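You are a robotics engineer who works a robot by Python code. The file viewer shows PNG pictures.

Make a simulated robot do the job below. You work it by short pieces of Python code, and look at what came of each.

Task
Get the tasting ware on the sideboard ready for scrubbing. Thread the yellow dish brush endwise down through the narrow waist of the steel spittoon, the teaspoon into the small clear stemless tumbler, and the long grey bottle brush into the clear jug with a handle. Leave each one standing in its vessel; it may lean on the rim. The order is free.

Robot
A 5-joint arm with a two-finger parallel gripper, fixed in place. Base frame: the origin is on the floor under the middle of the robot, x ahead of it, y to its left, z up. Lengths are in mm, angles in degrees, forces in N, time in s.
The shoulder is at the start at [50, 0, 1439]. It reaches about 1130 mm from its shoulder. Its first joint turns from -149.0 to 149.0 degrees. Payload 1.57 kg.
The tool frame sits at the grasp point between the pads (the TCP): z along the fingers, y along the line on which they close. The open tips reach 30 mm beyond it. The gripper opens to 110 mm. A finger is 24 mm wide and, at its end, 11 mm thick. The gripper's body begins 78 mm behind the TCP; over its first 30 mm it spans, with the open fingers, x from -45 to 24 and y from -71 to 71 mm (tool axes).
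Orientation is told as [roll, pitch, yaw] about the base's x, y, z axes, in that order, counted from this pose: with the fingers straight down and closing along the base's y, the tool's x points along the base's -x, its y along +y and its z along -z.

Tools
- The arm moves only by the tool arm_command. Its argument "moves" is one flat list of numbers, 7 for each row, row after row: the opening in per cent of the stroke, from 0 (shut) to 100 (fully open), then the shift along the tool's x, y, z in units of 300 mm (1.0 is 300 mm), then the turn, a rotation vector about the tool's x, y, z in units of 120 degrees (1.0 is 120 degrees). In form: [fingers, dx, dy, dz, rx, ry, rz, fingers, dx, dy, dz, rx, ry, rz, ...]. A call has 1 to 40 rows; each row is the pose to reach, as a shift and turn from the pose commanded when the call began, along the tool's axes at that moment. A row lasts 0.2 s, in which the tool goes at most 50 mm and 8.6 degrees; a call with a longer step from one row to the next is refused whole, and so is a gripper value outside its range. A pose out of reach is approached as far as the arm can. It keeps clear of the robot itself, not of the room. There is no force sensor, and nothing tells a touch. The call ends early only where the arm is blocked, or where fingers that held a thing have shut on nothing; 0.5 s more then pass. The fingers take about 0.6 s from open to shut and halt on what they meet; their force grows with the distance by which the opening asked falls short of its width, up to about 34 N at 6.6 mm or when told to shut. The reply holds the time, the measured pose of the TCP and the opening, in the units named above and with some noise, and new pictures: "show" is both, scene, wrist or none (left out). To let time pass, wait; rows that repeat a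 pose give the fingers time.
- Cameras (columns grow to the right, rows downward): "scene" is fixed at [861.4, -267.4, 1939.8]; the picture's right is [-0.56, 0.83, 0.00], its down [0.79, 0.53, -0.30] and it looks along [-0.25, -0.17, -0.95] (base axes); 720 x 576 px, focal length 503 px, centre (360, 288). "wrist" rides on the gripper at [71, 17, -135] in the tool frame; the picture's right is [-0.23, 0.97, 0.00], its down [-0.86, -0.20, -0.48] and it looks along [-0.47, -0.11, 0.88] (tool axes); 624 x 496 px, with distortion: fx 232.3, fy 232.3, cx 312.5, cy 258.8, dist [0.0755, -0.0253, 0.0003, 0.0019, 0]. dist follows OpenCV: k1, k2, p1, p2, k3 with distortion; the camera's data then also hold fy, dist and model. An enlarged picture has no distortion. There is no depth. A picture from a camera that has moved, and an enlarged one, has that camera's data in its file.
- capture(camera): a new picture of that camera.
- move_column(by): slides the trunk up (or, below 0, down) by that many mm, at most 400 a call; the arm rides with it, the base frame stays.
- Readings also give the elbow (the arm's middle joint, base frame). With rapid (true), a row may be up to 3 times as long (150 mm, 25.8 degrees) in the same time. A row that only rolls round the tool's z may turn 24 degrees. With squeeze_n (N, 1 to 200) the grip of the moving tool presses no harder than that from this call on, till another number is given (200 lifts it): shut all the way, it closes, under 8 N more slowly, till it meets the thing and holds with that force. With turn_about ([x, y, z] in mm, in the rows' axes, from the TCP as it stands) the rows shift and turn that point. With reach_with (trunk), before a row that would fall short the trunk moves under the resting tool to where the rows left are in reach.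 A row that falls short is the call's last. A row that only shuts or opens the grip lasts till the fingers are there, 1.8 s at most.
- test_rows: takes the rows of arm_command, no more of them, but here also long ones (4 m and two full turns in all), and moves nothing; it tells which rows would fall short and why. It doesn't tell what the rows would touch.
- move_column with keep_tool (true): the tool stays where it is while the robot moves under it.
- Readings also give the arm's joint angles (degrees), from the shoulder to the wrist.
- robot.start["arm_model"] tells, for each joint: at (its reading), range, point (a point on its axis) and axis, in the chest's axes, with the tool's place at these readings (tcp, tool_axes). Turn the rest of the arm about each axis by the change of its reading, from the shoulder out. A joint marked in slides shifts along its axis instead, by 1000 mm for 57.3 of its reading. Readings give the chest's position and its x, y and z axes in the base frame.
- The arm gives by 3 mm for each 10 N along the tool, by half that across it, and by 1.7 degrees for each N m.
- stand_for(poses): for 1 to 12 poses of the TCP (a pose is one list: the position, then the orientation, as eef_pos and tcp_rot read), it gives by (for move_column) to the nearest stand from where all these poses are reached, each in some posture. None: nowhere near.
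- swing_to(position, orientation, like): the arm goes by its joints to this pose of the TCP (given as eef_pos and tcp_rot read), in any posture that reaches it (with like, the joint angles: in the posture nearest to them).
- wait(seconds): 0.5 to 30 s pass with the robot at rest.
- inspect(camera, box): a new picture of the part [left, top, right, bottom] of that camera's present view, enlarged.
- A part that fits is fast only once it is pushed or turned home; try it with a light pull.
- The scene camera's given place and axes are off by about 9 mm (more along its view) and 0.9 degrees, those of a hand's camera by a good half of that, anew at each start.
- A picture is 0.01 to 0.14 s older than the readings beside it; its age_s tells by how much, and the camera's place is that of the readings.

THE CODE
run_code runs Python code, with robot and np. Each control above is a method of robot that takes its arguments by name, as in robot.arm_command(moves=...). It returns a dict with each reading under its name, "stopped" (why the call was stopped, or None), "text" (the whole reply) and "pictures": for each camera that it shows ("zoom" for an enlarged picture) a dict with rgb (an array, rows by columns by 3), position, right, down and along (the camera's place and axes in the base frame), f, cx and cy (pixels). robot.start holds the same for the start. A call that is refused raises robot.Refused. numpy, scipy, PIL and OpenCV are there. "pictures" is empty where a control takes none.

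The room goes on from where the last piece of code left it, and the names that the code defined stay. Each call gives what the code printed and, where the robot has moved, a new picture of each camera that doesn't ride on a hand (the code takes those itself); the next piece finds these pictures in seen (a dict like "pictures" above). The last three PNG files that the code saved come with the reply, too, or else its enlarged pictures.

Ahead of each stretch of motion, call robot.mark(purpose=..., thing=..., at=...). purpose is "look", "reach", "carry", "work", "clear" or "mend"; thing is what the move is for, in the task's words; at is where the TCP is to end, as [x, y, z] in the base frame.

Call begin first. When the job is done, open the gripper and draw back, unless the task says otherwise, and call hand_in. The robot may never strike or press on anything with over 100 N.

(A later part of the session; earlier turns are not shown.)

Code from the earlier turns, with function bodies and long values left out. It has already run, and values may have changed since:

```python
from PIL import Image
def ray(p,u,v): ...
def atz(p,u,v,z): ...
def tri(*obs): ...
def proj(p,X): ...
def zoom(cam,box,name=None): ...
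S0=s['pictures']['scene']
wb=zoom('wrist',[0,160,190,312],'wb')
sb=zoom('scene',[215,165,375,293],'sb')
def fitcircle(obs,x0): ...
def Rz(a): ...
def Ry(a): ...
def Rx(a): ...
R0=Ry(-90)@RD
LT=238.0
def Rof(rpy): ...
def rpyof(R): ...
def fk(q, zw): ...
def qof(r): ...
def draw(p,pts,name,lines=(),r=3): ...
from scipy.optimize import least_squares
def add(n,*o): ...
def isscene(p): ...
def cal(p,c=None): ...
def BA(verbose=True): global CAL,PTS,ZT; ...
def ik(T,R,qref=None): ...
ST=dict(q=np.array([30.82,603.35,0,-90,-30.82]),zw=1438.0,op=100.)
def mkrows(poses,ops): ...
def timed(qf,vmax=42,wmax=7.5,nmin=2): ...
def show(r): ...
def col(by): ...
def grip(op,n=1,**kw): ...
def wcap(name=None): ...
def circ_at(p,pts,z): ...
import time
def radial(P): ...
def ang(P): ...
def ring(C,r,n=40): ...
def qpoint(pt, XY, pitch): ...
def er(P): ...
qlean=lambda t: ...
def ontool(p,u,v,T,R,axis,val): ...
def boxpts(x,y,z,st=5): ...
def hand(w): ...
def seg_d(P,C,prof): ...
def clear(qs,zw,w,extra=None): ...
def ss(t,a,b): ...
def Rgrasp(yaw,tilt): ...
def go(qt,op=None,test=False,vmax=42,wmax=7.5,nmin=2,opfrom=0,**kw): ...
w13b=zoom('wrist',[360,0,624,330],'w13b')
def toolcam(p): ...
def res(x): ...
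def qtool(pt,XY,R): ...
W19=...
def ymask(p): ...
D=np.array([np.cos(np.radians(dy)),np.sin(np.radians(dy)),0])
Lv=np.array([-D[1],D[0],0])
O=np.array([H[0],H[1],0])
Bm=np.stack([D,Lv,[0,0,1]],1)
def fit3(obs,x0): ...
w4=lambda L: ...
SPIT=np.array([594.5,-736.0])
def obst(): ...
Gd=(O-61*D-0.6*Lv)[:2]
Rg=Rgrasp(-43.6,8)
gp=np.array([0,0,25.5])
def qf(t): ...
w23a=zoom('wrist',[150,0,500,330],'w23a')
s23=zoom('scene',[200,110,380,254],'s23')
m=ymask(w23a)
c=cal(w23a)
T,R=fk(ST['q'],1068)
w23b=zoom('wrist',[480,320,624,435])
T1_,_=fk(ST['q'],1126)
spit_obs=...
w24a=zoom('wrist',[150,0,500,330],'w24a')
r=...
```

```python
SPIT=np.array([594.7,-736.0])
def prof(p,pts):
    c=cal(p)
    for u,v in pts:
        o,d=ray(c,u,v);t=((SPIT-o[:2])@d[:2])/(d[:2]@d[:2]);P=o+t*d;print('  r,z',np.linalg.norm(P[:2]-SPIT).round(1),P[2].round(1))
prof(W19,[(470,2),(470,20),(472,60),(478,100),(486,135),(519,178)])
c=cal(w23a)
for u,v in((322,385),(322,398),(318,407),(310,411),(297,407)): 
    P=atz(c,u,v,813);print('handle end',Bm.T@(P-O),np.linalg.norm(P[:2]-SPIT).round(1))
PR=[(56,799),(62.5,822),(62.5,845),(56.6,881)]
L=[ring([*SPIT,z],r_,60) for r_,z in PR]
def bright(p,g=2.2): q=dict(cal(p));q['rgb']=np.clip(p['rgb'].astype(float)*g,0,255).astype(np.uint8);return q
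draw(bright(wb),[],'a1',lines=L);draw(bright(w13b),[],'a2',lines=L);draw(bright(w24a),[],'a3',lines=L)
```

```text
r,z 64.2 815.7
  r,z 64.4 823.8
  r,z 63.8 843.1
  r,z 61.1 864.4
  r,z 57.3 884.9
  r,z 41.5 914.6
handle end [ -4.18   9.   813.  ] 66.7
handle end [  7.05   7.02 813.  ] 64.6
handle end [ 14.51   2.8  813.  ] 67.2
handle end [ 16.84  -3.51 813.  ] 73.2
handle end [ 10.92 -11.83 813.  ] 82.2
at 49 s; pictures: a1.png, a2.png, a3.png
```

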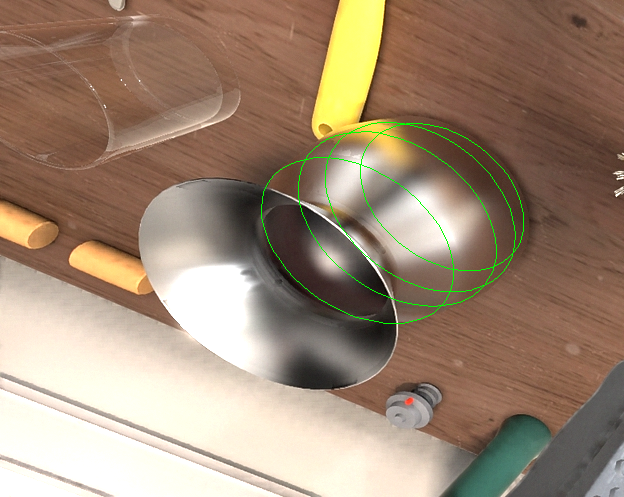

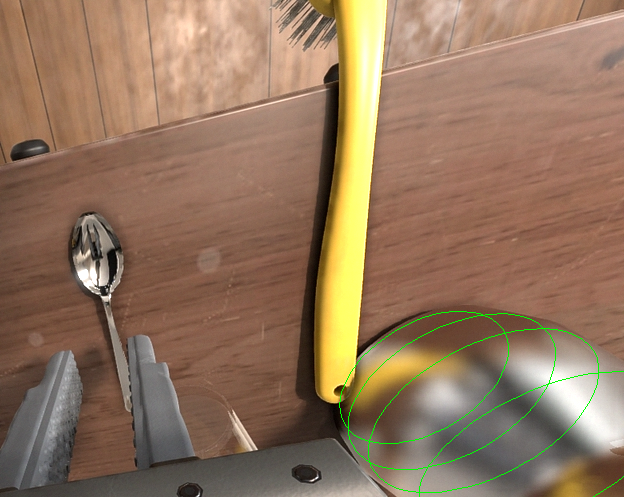

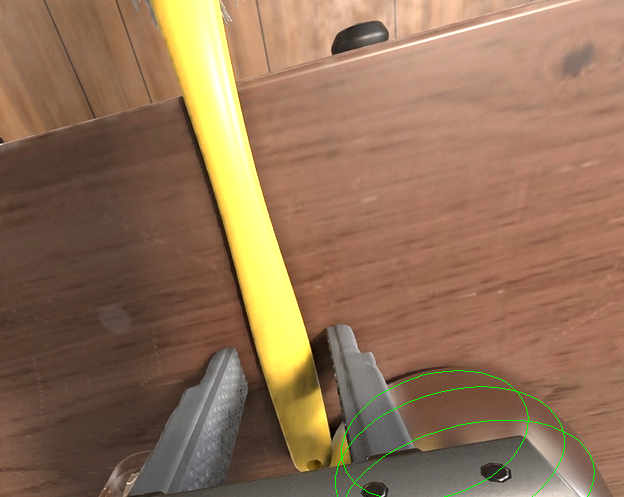

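```python
robot.mark(purpose='carry',thing='yellow dish brush',at=[568,-700,982])
qs=qtool(gp,Gd-14*D[:2]-14*Lv[:2],Rg)
r=go(qs,vmax=14,nmin=3)
r=col(92)
W26=wcap();w26a=zoom('wrist',[150,0,500,330],'w26a');s26=zoom('scene',[200,100,390,252],'s26')
```

```text
4 rows: every row is in reach
{'time_s': 49.7, 'eef_pos': [463.7, -725.0, 833.7], 'tcp_rot': [0.0, -8.3, -43.8], 'opening': 23.7, 'joint angles': [61.1, 0.0, 0.0, 16.2, 2.4, -82.2, -17.3], 'chest position': [-0.5, -0.2, 1068.4], 'stopped': None}
  expected [ 462.3  -724.77  832.32] [  0.   -8.  -43.6] err [ 1.4  -0.23  1.38] 0.36
{'time_s': 51.3, 'eef_pos': [462.3, -725.9, 924.9], 'tcp_rot': [0.0, -8.2, -43.8], 'opening': 23.7, 'joint angles': [61.0, 0.0, 0.0, 16.2, 2.4, -82.2, -17.3], 'chest position': [-0.4, -0.2, 1161.7], 'stopped': None}
  expected [ 462.3  -724.77  924.32] [  0.   -8.  -43.6] err [ 0.   -1.13  0.58] 0.28
at 51 s; pictures: scene, w26a.png, s26.png
```

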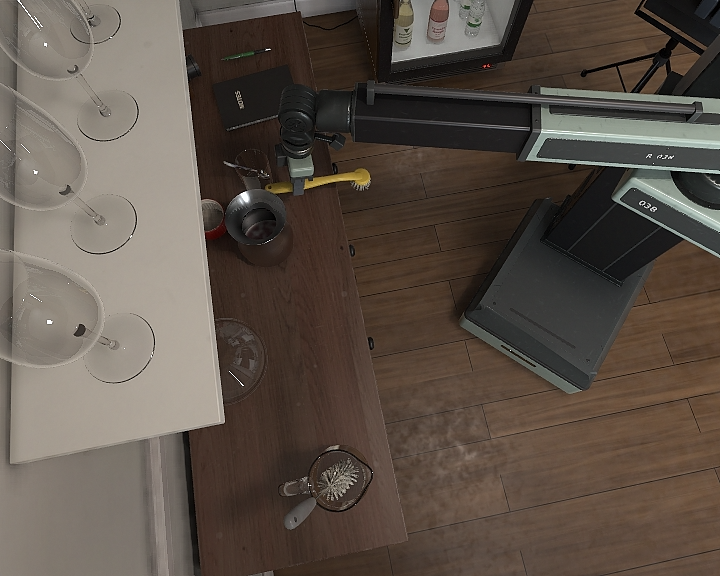

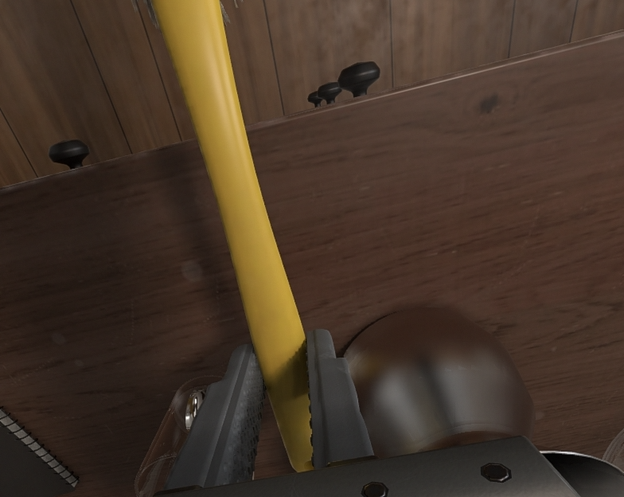

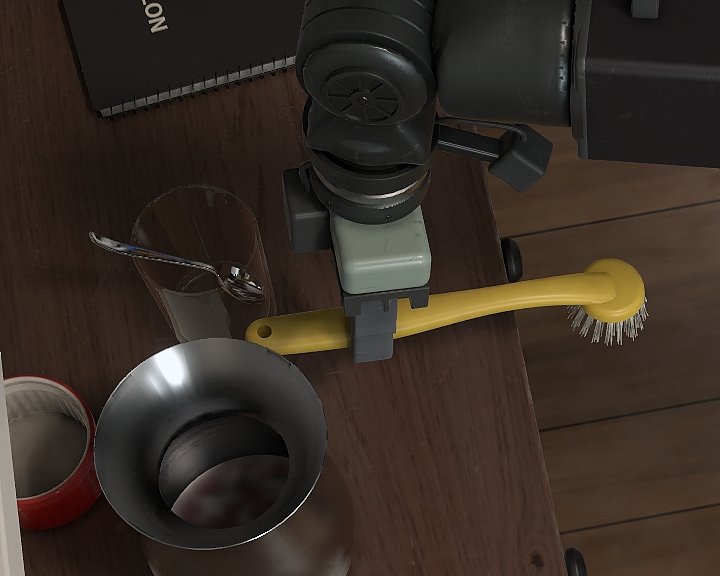

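```python
def ell(x,z,a,b): return np.array([[x,a*np.cos(t),z+b*np.sin(t)] for t in np.linspace(0,2*np.pi,16,endpoint=False)])
xs=np.arange(-75,145,4.)
hd=np.vstack([ell(x,np.interp(x,[-75,-30,0,90,120,145],[29,27,24,11.5,10,13]),np.interp(x,[-75,-60,0,80,145],[6,11,13,8,9]),8) for x in xs])
head=np.vstack([[[152+r_*np.cos(t),r_*np.sin(t),z] for t in np.linspace(0,2*np.pi,40)] for r_,z in((19,14),(21,19),(21,24),(22,31),(24,37),(26.5,43))])
BR={'handle':hd,'head':head};hc=np.array([152.,0,29])
T,R=fk(ST['q'],ST['zw']);H0=(T+R@hc)[:2]
draw(cal(s26),[],'s26b',lines=[T+head[-40:]@R.T,T+head[:40]@R.T])
def qxy(pt,XY,wr):
    v=Rx(wr[0])@Ry(-wr[1])@Rx(wr[2])@R0@(np.array(pt,float)+[0,0,LT]);rr=radial(XY)
    return np.array([ang(XY)+np.degrees(np.arcsin(v[1]/rr)),np.sqrt(rr*rr-v[1]**2)-v[0],*wr])
qa=ST['q'].copy();wend=np.array([0,4.,0])
def qf(t):
    a=1-(1-t)**2.2;b=0.35*t+0.65*t*t
    return qxy(hc,H0+(SPIT-H0)*b,qa[2:]+(wend-qa[2:])*a)
for t in np.linspace(0,1,11):
    T_,R_=fk(qf(t),ST['zw']);print(qf(t),T_,T_+R_@hc,clear([qf(t)],ST['zw'],24,BR))
print(clear([qf(t) for t in np.linspace(0,1,60)],ST['zw'],24,BR))
T_,R_=fk(qf(1),ST['zw']);low=(T_+head@R_.T)[:,2].min();zf=ST['zw']-(low-805);print(low,zf)
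for z in np.linspace(ST['zw'],zf,9): print(round(z),clear([qf(1)],z,24,BR))
go(qf,test=True,vmax=35,wmax=7)
```

```text
[ 61.05 802.18   2.41 -82.37 -17.61] [ 462.3  -724.77  924.32] [ 356.22 -623.75  874.44] {'fing/spit': 42.3, 'fing/tumb': 67.0, 'body/spit': 59.3, 'handle/spit': 30.2, 'handle/tumb': 47.4}
[ 61.14 721.14   1.91 -64.5  -13.97] [ 453.84 -717.82  945.3 ] [ 366.11 -628.41  854.45] {'fing/spit': 49.9, 'handle/spit': 24.6, 'handle/tumb': 65.4, 'head/table': 52.8}
[ 60.93 651.31   1.48 -48.86 -10.78] [ 446.62 -703.84  980.81] [ 379.11 -634.53  860.05] {'fing/spit': 50.3, 'handle/spit': 53.0, 'head/table': 48.8}
[ 60.49 598.43   1.1  -35.41  -8.03] [ 442.68 -688.28 1022.13] [ 395.21 -642.1   882.27] {'head/table': 56.0}
[ 59.86 564.     0.78 -24.07  -5.72] [ 443.42 -675.01 1062.93] [ 414.41 -651.14  912.82] {}
[ 59.08 546.9    0.53 -14.8   -3.83] [ 449.7  -666.32 1099.22] [ 436.7  -661.63  945.09] {}
[ 58.17 544.76   0.32  -7.51  -2.35] [ 461.95 -663.19 1128.91] [ 462.1  -673.59  974.52] {'head/spit': 58.0}
[ 57.13 554.92   0.17  -2.11  -1.25] [ 480.3  -665.82 1151.24] [ 490.6 -687.   998.3] {'head/spit': 38.8}
[ 55.99 575.06   0.07   1.5   -0.51] [ 504.74 -673.9  1166.21] [ 522.2  -701.88 1015.03] {'head/spit': 37.9}
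[ 54.77 603.4    0.02   3.46  -0.11] [ 535.13 -686.93 1174.34] [ 556.9  -718.21 1024.37] {'head/spit': 54.3}
[ 53.5  638.69   0.     4.     0.  ] [ 571.18 -704.22 1176.6 ] [ 594.7 -736.  1027. ] {'handle/shelf': 57.6}
{'fing/spit': 42.3, 'fing/tumb': 66.5, 'body/spit': 59.3, 'handle/spit': 24.6, 'handle/tumb': 47.0, 'handle/shelf': 57.6, 'head/spit': 34.9, 'head/table': 48.8}
1001.5363861507205 963.4636138492795
1160 {'handle/shelf': 57.6}
1135 {'head/spit': 54.1}
1111 {'handle/spit': 54.9, 'head/spit': 38.3}
1086 {'handle/spit': 39.1, 'head/spit': 22.5}
1062 {'handle/spit': 23.3, 'head/spit': 10.0}
1037 {'handle/spit': 12.1, 'head/spit': 7.8}
1013 {'fing/spit': 63.7, 'body/spit': 67.9, 'handle/spit': 8.5, 'head/spit': 17.1, 'head/table': 54.6}
988 {'fing/spit': 39.2, 'body/spit': 53.5, 'handle/spit': 7.9, 'handle/table': 64.8, 'head/spit': 27.6, 'head/table': 30.1}
963 {'fing/spit': 14.7, 'body/spit': 48.1, 'cam/table': 69.3, 'handle/spit': 8.9, 'handle/table': 40.2, 'head/spit': 3.0, 'head/table': 5.5}
17 rows: every row is in reach
at 51 s; pictures: scene, s26b.png
```

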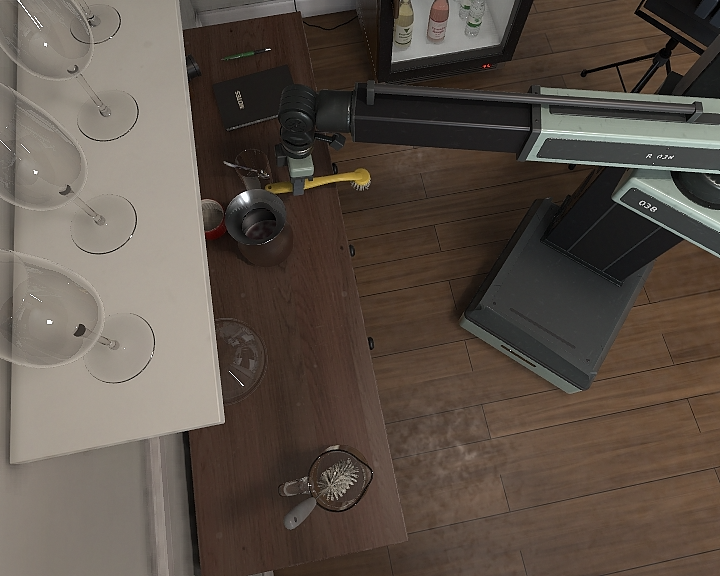

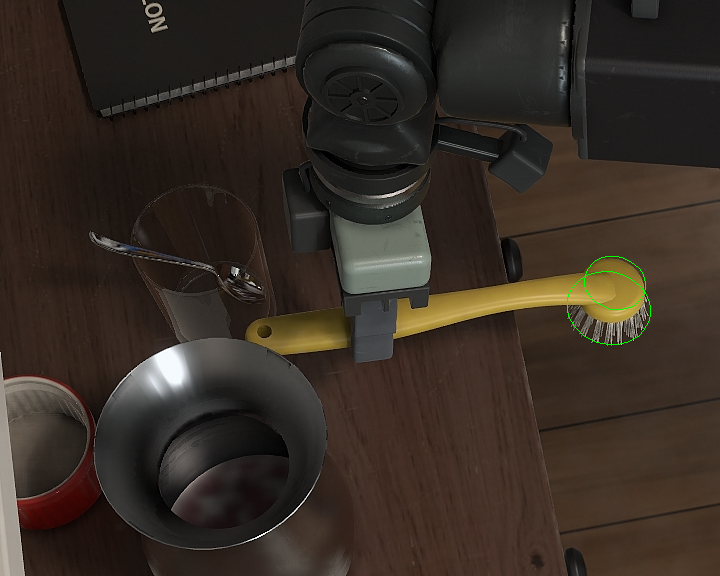

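```python
r=go(qf,vmax=35,wmax=7)
w27a=zoom('wrist',[150,0,500,330]);s27=zoom('scene',[180,120,360,264])
T,R=fk(ST['q'],ST['zw']);draw(cal(s27),[],'s27',lines=[T+head[-40:]@R.T,T+head[:40]@R.T])
a,b=ymask(w26a)[:320,140:320]>0,ymask(w27a)[:320,140:320]>0;iou=(a&b).sum()/(a|b).sum();print('mask agreement',iou)
if iou>0.9: r=col(-62)
w28a=zoom('wrist',[60,0,500,350]);s28=zoom('scene',[200,160,320,256],'s28')
draw(cal(w28a),[],'w28a',lines=[ring([*SPIT,949],66,80)])
```

```text
17 rows: every row is in reach
{'time_s': 55.2, 'eef_pos': [570.9, -706.1, 1175.7], 'tcp_rot': [-177.9, -86.3, 124.1], 'opening': 23.7, 'joint angles': [53.4, 0.0, 0.0, 6.9, 3.0, 3.7, -3.1], 'chest position': [0.4, -0.5, 1161.5], 'stopped': None}
  expected [ 571.18 -704.22 1176.6 ] [-180.   -86.   126.5] err [-0.28 -1.88 -0.9 ] 0.45
mask agreement 0.9763960852043754
{'time_s': 56.5, 'eef_pos': [571.8, -705.8, 1116.1], 'tcp_rot': [-177.3, -86.2, 123.7], 'opening': 23.7, 'joint angles': [53.5, 0.0, 0.0, 6.9, 1.0, 3.8, -1.2], 'chest position': [0.5, -1.8, 1099.9], 'stopped': None}
  expected [ 571.18 -704.22 1114.6 ] [-180.   -86.   126.5] err [ 0.62 -1.58  1.5 ] 0.29
at 56 s; pictures: scene, s27.png, s28.png, w28a.png
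```

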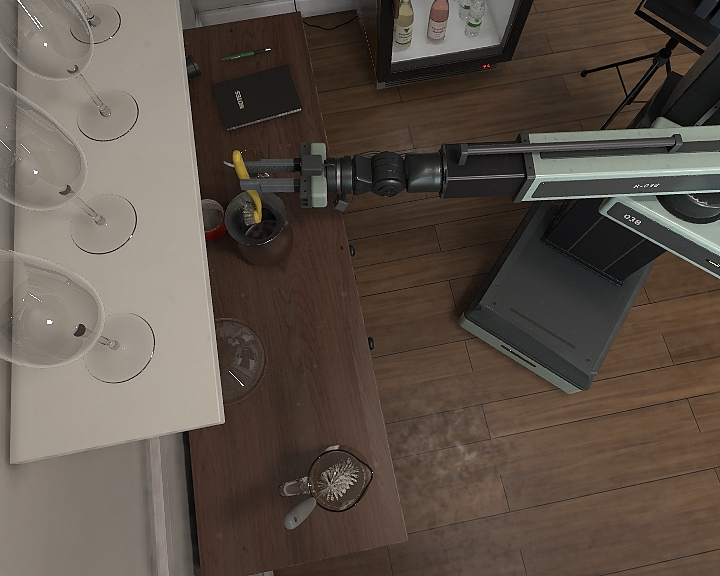

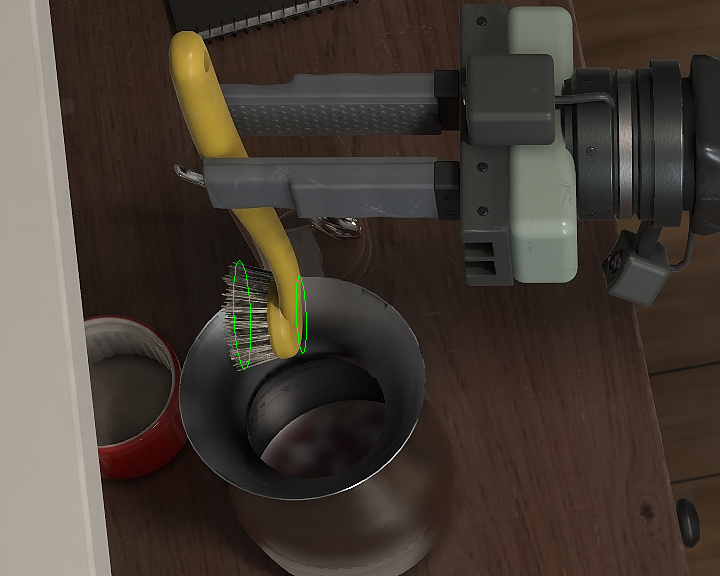

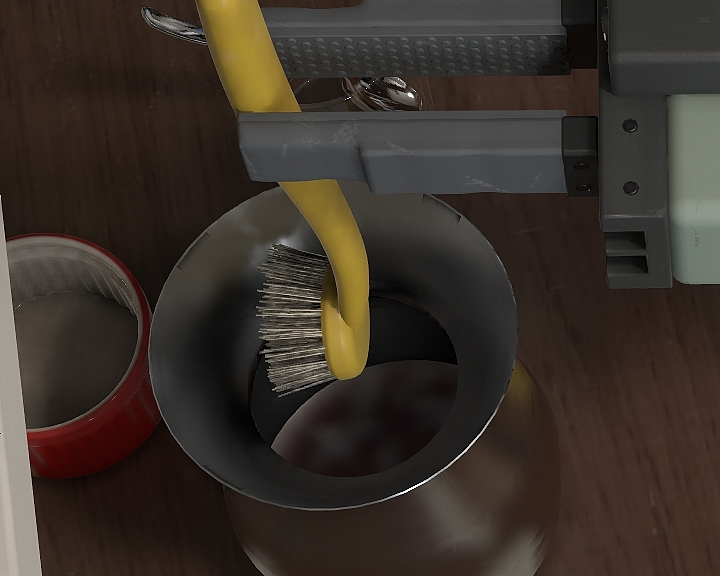

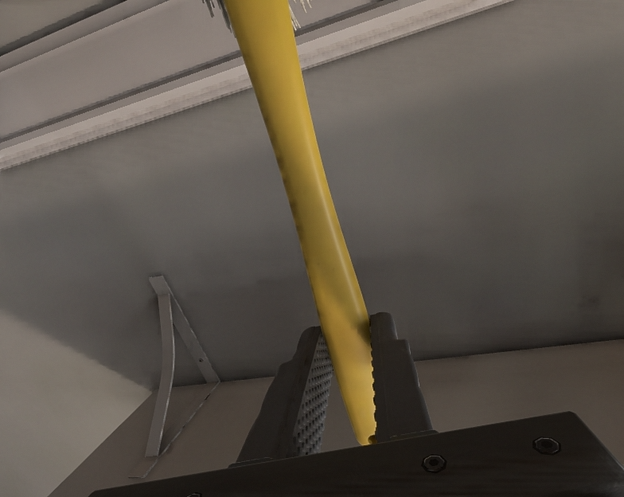

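```python
T,R=fk(ST['q'],ST['zw']);c=cal(s28);e_r=np.array([*er(SPIT),0]);e_l=np.array([-e_r[1],e_r[0],0])
tips=[(276,244),(262,266),(258,290),(257,315),(260,338),(264,360),(272,392),(280,395)]
def res(x):
    C=np.array([152,x[0],x[1]]);P=np.array([C+[x[2]*np.cos(t),x[2]*np.sin(t),0] for t in np.linspace(0,2*np.pi,300)])
    uv=proj(c,T+P@R.T);return [np.linalg.norm(uv-p,axis=1).min() for p in tips]
o=least_squares(res,[-1,47,26]);print('ring y,z,r in tool',o.x,o.fun)
Cb=T+R@[152,o.x[0],o.x[1]];print('ring offset radial,lateral',(Cb-[*SPIT,0])@e_r,(Cb-[*SPIT,0])@e_l,Cb[2])
for u,v in((369,280),(369,320),(360,235),(337,185),(322,310),(338,290),(280,185)):
    p=ontool(c,u,v,T,R,1,-1);P=T+R@p;print(p,'radial',((P-[*SPIT,0])@e_r).round(1))
for z in (905,912): 
    x=circ_at(c,[(249,385),(275,447),(340,477),(420,455),(458,385),(440,325),(400,300)],z);print(x,(x[:3]-[*SPIT,0])@e_r,(x[:3]-[*SPIT,0])@e_l)
m=ymask(w28a);cw=cal(toolcam(w28a))
for v in(5,60,150,250):
    xs_=np.where(m[v])[0];print(ontool(cw,(xs_.min()+xs_.max())/2,v,np.zeros(3),np.eye(3),2,17))
```

```text
ring y,z,r in tool [-0.44 47.23 29.14] [0.66 2.05 1.2  2.69 1.16 0.71 1.61 0.51]
ring offset radial,lateral 18.182279499044867 -0.44252045101670645 966.2666716894223
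[126.63  -1.    10.59] radial -20.1
[157.1   -1.    14.27] radial -14.3
[94.19 -1.    9.65] radial -23.3
[60.27 -1.   12.81] radial -22.5
[148.96  -1.    29.6 ] radial 0.4
[133.87  -1.    22.09] radial -8.2
[60.01 -1.   30.97] radial -4.4
[ 593.61 -738.55  905.     38.29    0.63] 1.398156968244686 -2.3937859638896652
[ 595.45 -735.39  912.     38.03    0.62] -0.04332067857180021 0.969505963828709
[126.31  -0.99  17.  ]
[112.68  -1.21  17.  ]
[86.32 -0.88 17.  ]
[49.37 -0.12 17.  ]
at 56 s; pictures: none, as the robot has not moved
```

```python
q=qxy(hc,SPIT-6*er(SPIT),[0,4.,0])
r=go(q,vmax=10,nmin=2)
r=col(-122)
s29=zoom('scene',[200,160,320,256],'s29');w29a=zoom('wrist',[60,0,500,350]);draw(cal(w29a),[],'w29a',lines=[ring([*SPIT,949],66,80)])
```

```text
2 rows: every row is in reach
{'time_s': 57.2, 'eef_pos': [569.0, -700.0, 1114.1], 'tcp_rot': [-177.2, -86.3, 123.7], 'opening': 23.7, 'joint angles': [53.5, 0.0, 0.0, 6.5, 1.2, 3.7, -1.4], 'chest position': [0.5, -1.8, 1099.9], 'stopped': None}
  expected [ 567.61 -699.4  1114.6 ] [-180.   -86.   126.5] err [ 1.39 -0.6  -0.5 ] 0.35
{'time_s': 58.9, 'eef_pos': [568.0, -700.5, 991.5], 'tcp_rot': [-177.4, -86.1, 123.8], 'opening': 23.7, 'joint angles': [53.4, 0.0, 0.0, 6.5, 1.5, 3.9, -1.7], 'chest position': [-1.4, -0.3, 978.0], 'stopped': None}
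  expected [ 567.61 -699.4   992.6 ] [-180.   -86.   126.5] err [ 0.39 -1.1  -1.1 ] 0.23
at 59 s; pictures: scene, s29.png, w29a.png
```

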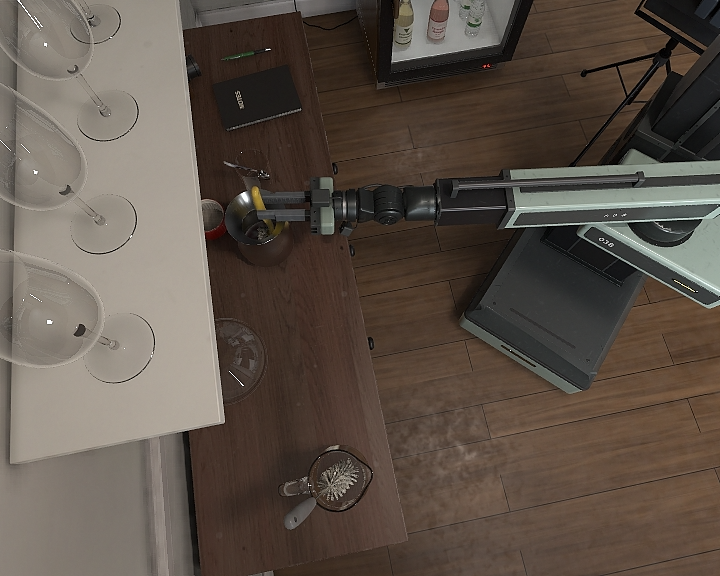

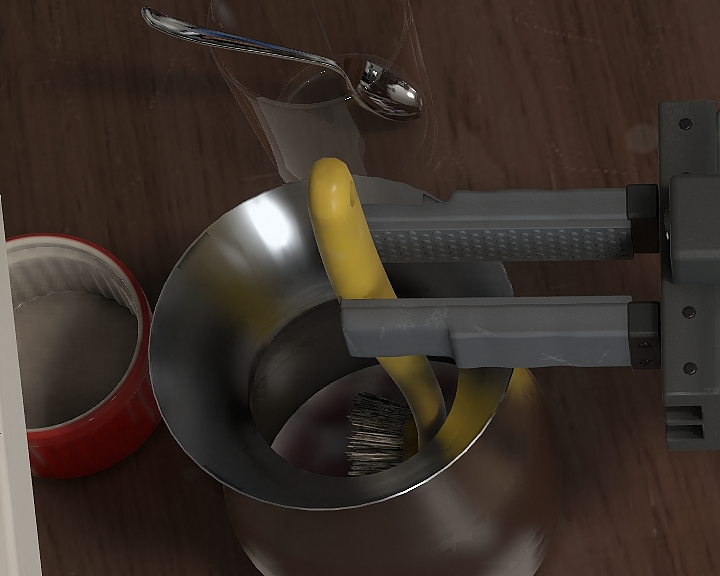

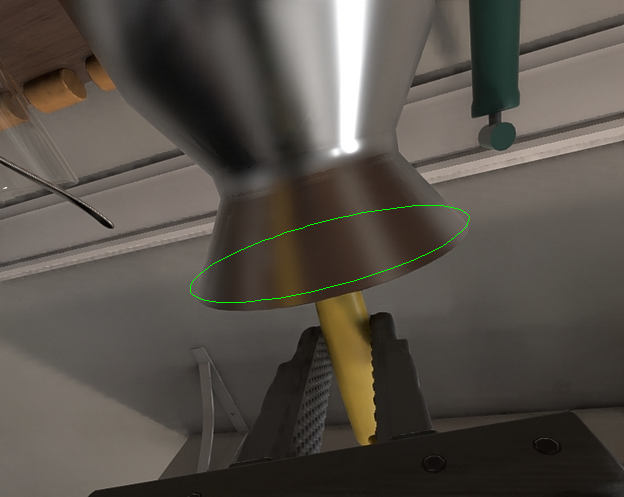

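```python
q=qxy(hc,SPIT+6*er(SPIT),[0,2.,0]);print(clear([q],ST['zw'],55,BR))
r=go(q,vmax=10,nmin=3)
s30=zoom('scene',[200,160,320,256],'s30')
robot.mark(purpose='clear',thing='yellow dish brush',at=[float(x) for x in np.round(fk(ST['q'],ST['zw'])[0])])
r=grip(60)
time.sleep(1.5)
s31=zoom('scene',[200,160,320,256],'s31');w31a=zoom('wrist',[60,0,500,350],'w31a')
```

```text
{'fing/spit': 19.7, 'body/spit': 38.3, 'handle/spit': 17.2, 'handle/table': 44.0, 'head/spit': 5.4, 'head/table': 7.9}
4 rows: every row is in reach
{'time_s': 60.0, 'eef_pos': [578.9, -714.4, 984.3], 'tcp_rot': [-176.9, -88.2, 123.3], 'opening': 23.7, 'joint angles': [53.5, 0.0, 0.0, 7.5, 1.5, 1.9, -1.6], 'chest position': [-0.4, -0.2, 977.0], 'stopped': None}
  expected [ 577.87 -713.26  984.31] [180.  -88.  126.5] err [ 1.03 -1.14 -0.01] 0.25
{'time_s': 61.2, 'eef_pos': [578.7, -715.2, 986.3], 'tcp_rot': [-176.6, -88.3, 123.2], 'opening': 65.9, 'joint angles': [53.5, 0.0, 0.0, 7.5, 1.5, 1.7, -1.6], 'chest position': [-0.5, -0.1, 977.0], 'stopped': None}
  expected [ 577.87 -713.26  984.31] [180.  -88.  126.5] err [ 0.83 -1.94  1.99] 0.33
at 61 s; pictures: scene, s30.png, s31.png, w31a.png
```

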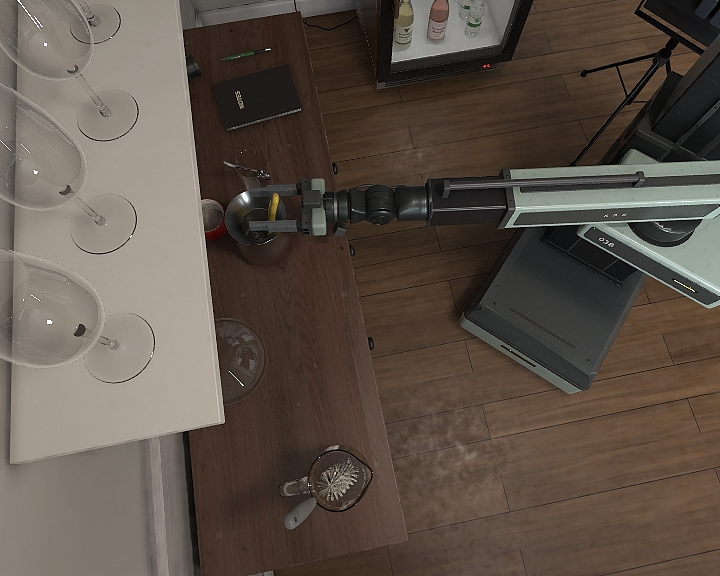

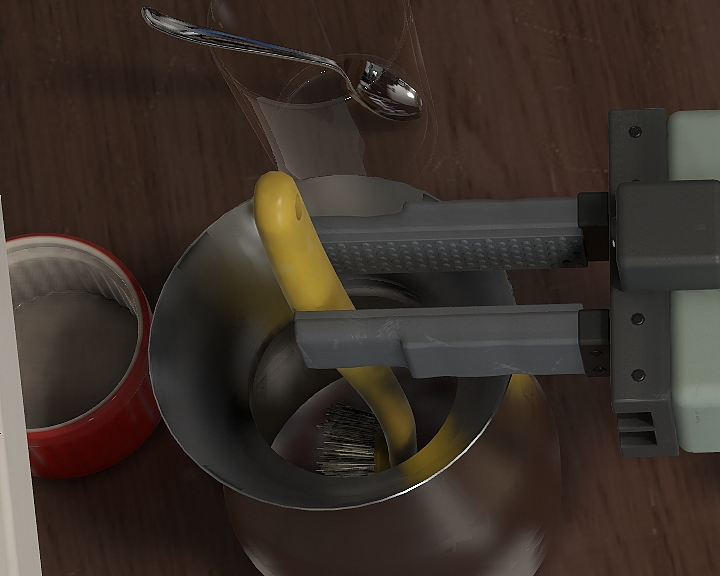

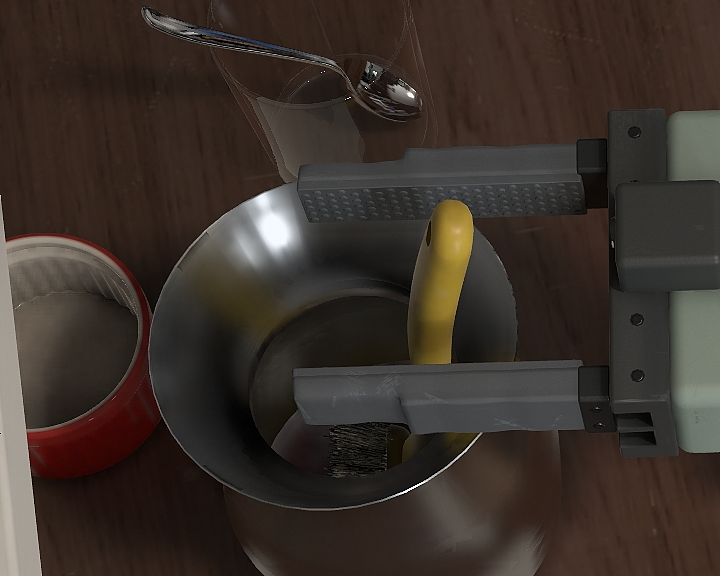

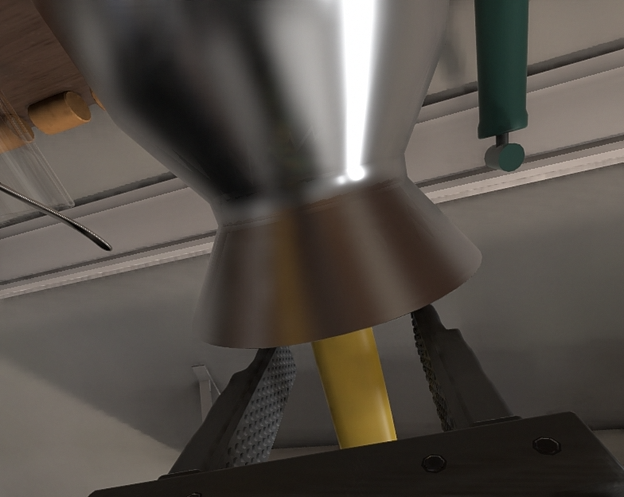

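```python
qa=ST['q'].copy()
def qf(t):
    q=qa.copy();q[1]+=(534-qa[1])*(1-(1-t)**2);q[3]+=(28-qa[3])*np.clip((t-.3)/.7,0,1)**2;return q
robot.mark(purpose='clear',thing='yellow dish brush',at=[float(x) for x in np.round(fk(qf(1),ST['zw'])[0])])
r=go(qf,op=100,vmax=35)
time.sleep(2)
f1=zoom('scene',[190,125,350,275],'f1');f2=zoom('scene',[250,420,400,540],'f2')
SF=robot.capture(camera='scene')['pictures']['scene']
d=np.abs(SF['rgb'].astype(int)-S0['rgb'].astype(int)).max(2)
Image.fromarray(np.clip(d*4,0,255).astype(np.uint8)).save('diff.png')
```

```text
8 rows: every row is in reach
{'time_s': 63.3, 'eef_pos': [493.4, -598.2, 1088.0], 'tcp_rot': [-179.5, -62.3, 125.8], 'opening': 110.1, 'joint angles': [53.5, 0.0, 0.0, 0.8, -0.1, 27.7, -0.2], 'chest position': [-0.6, -0.1, 977.3], 'stopped': None}
  expected [ 492.68 -598.15 1087.73] [-180.   -62.   126.5] err [ 0.72 -0.05  0.27] 0.46
at 63 s; pictures: scene, f1.png, f2.png, diff.png
```

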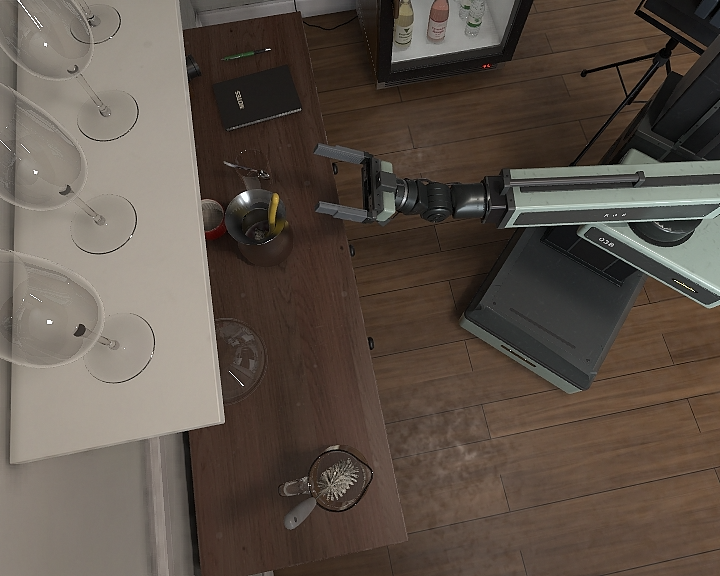

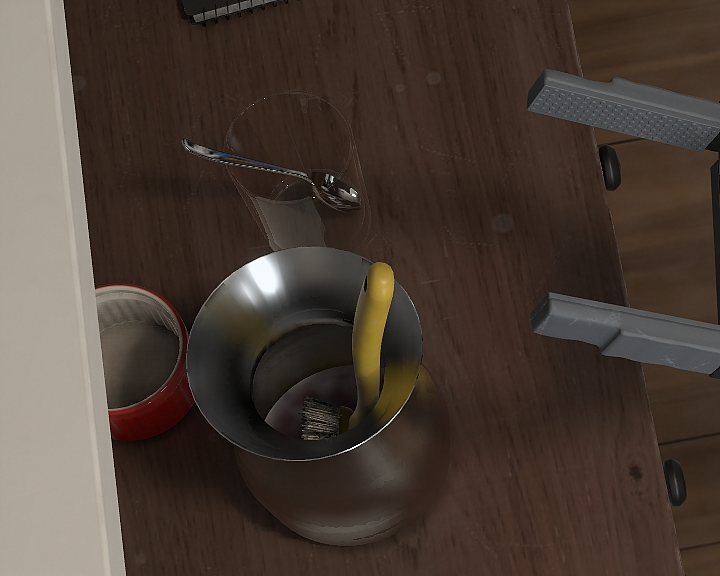

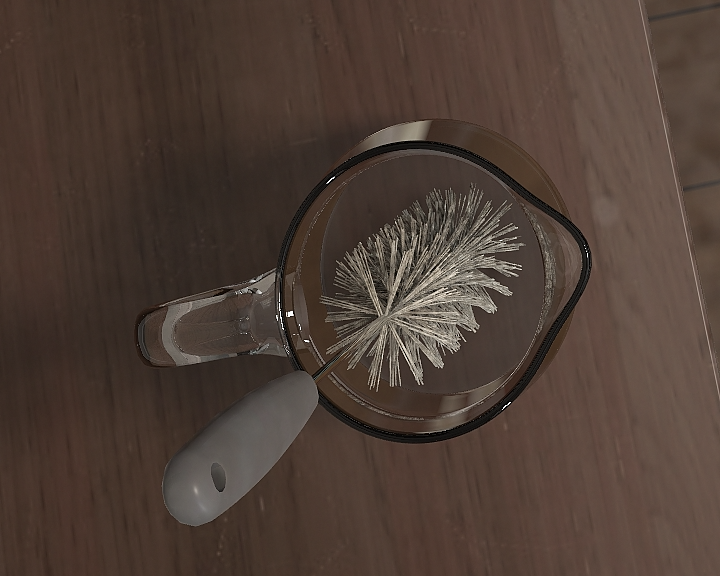

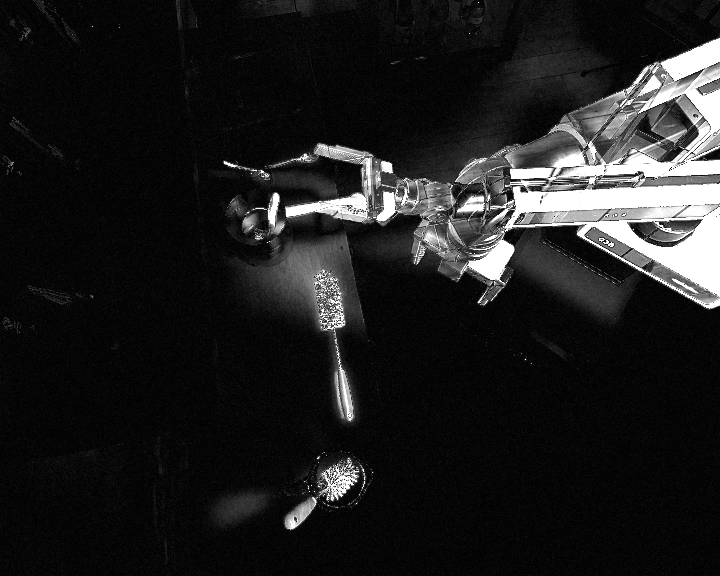

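Request:
hand_in()

```text
Handed in.
```

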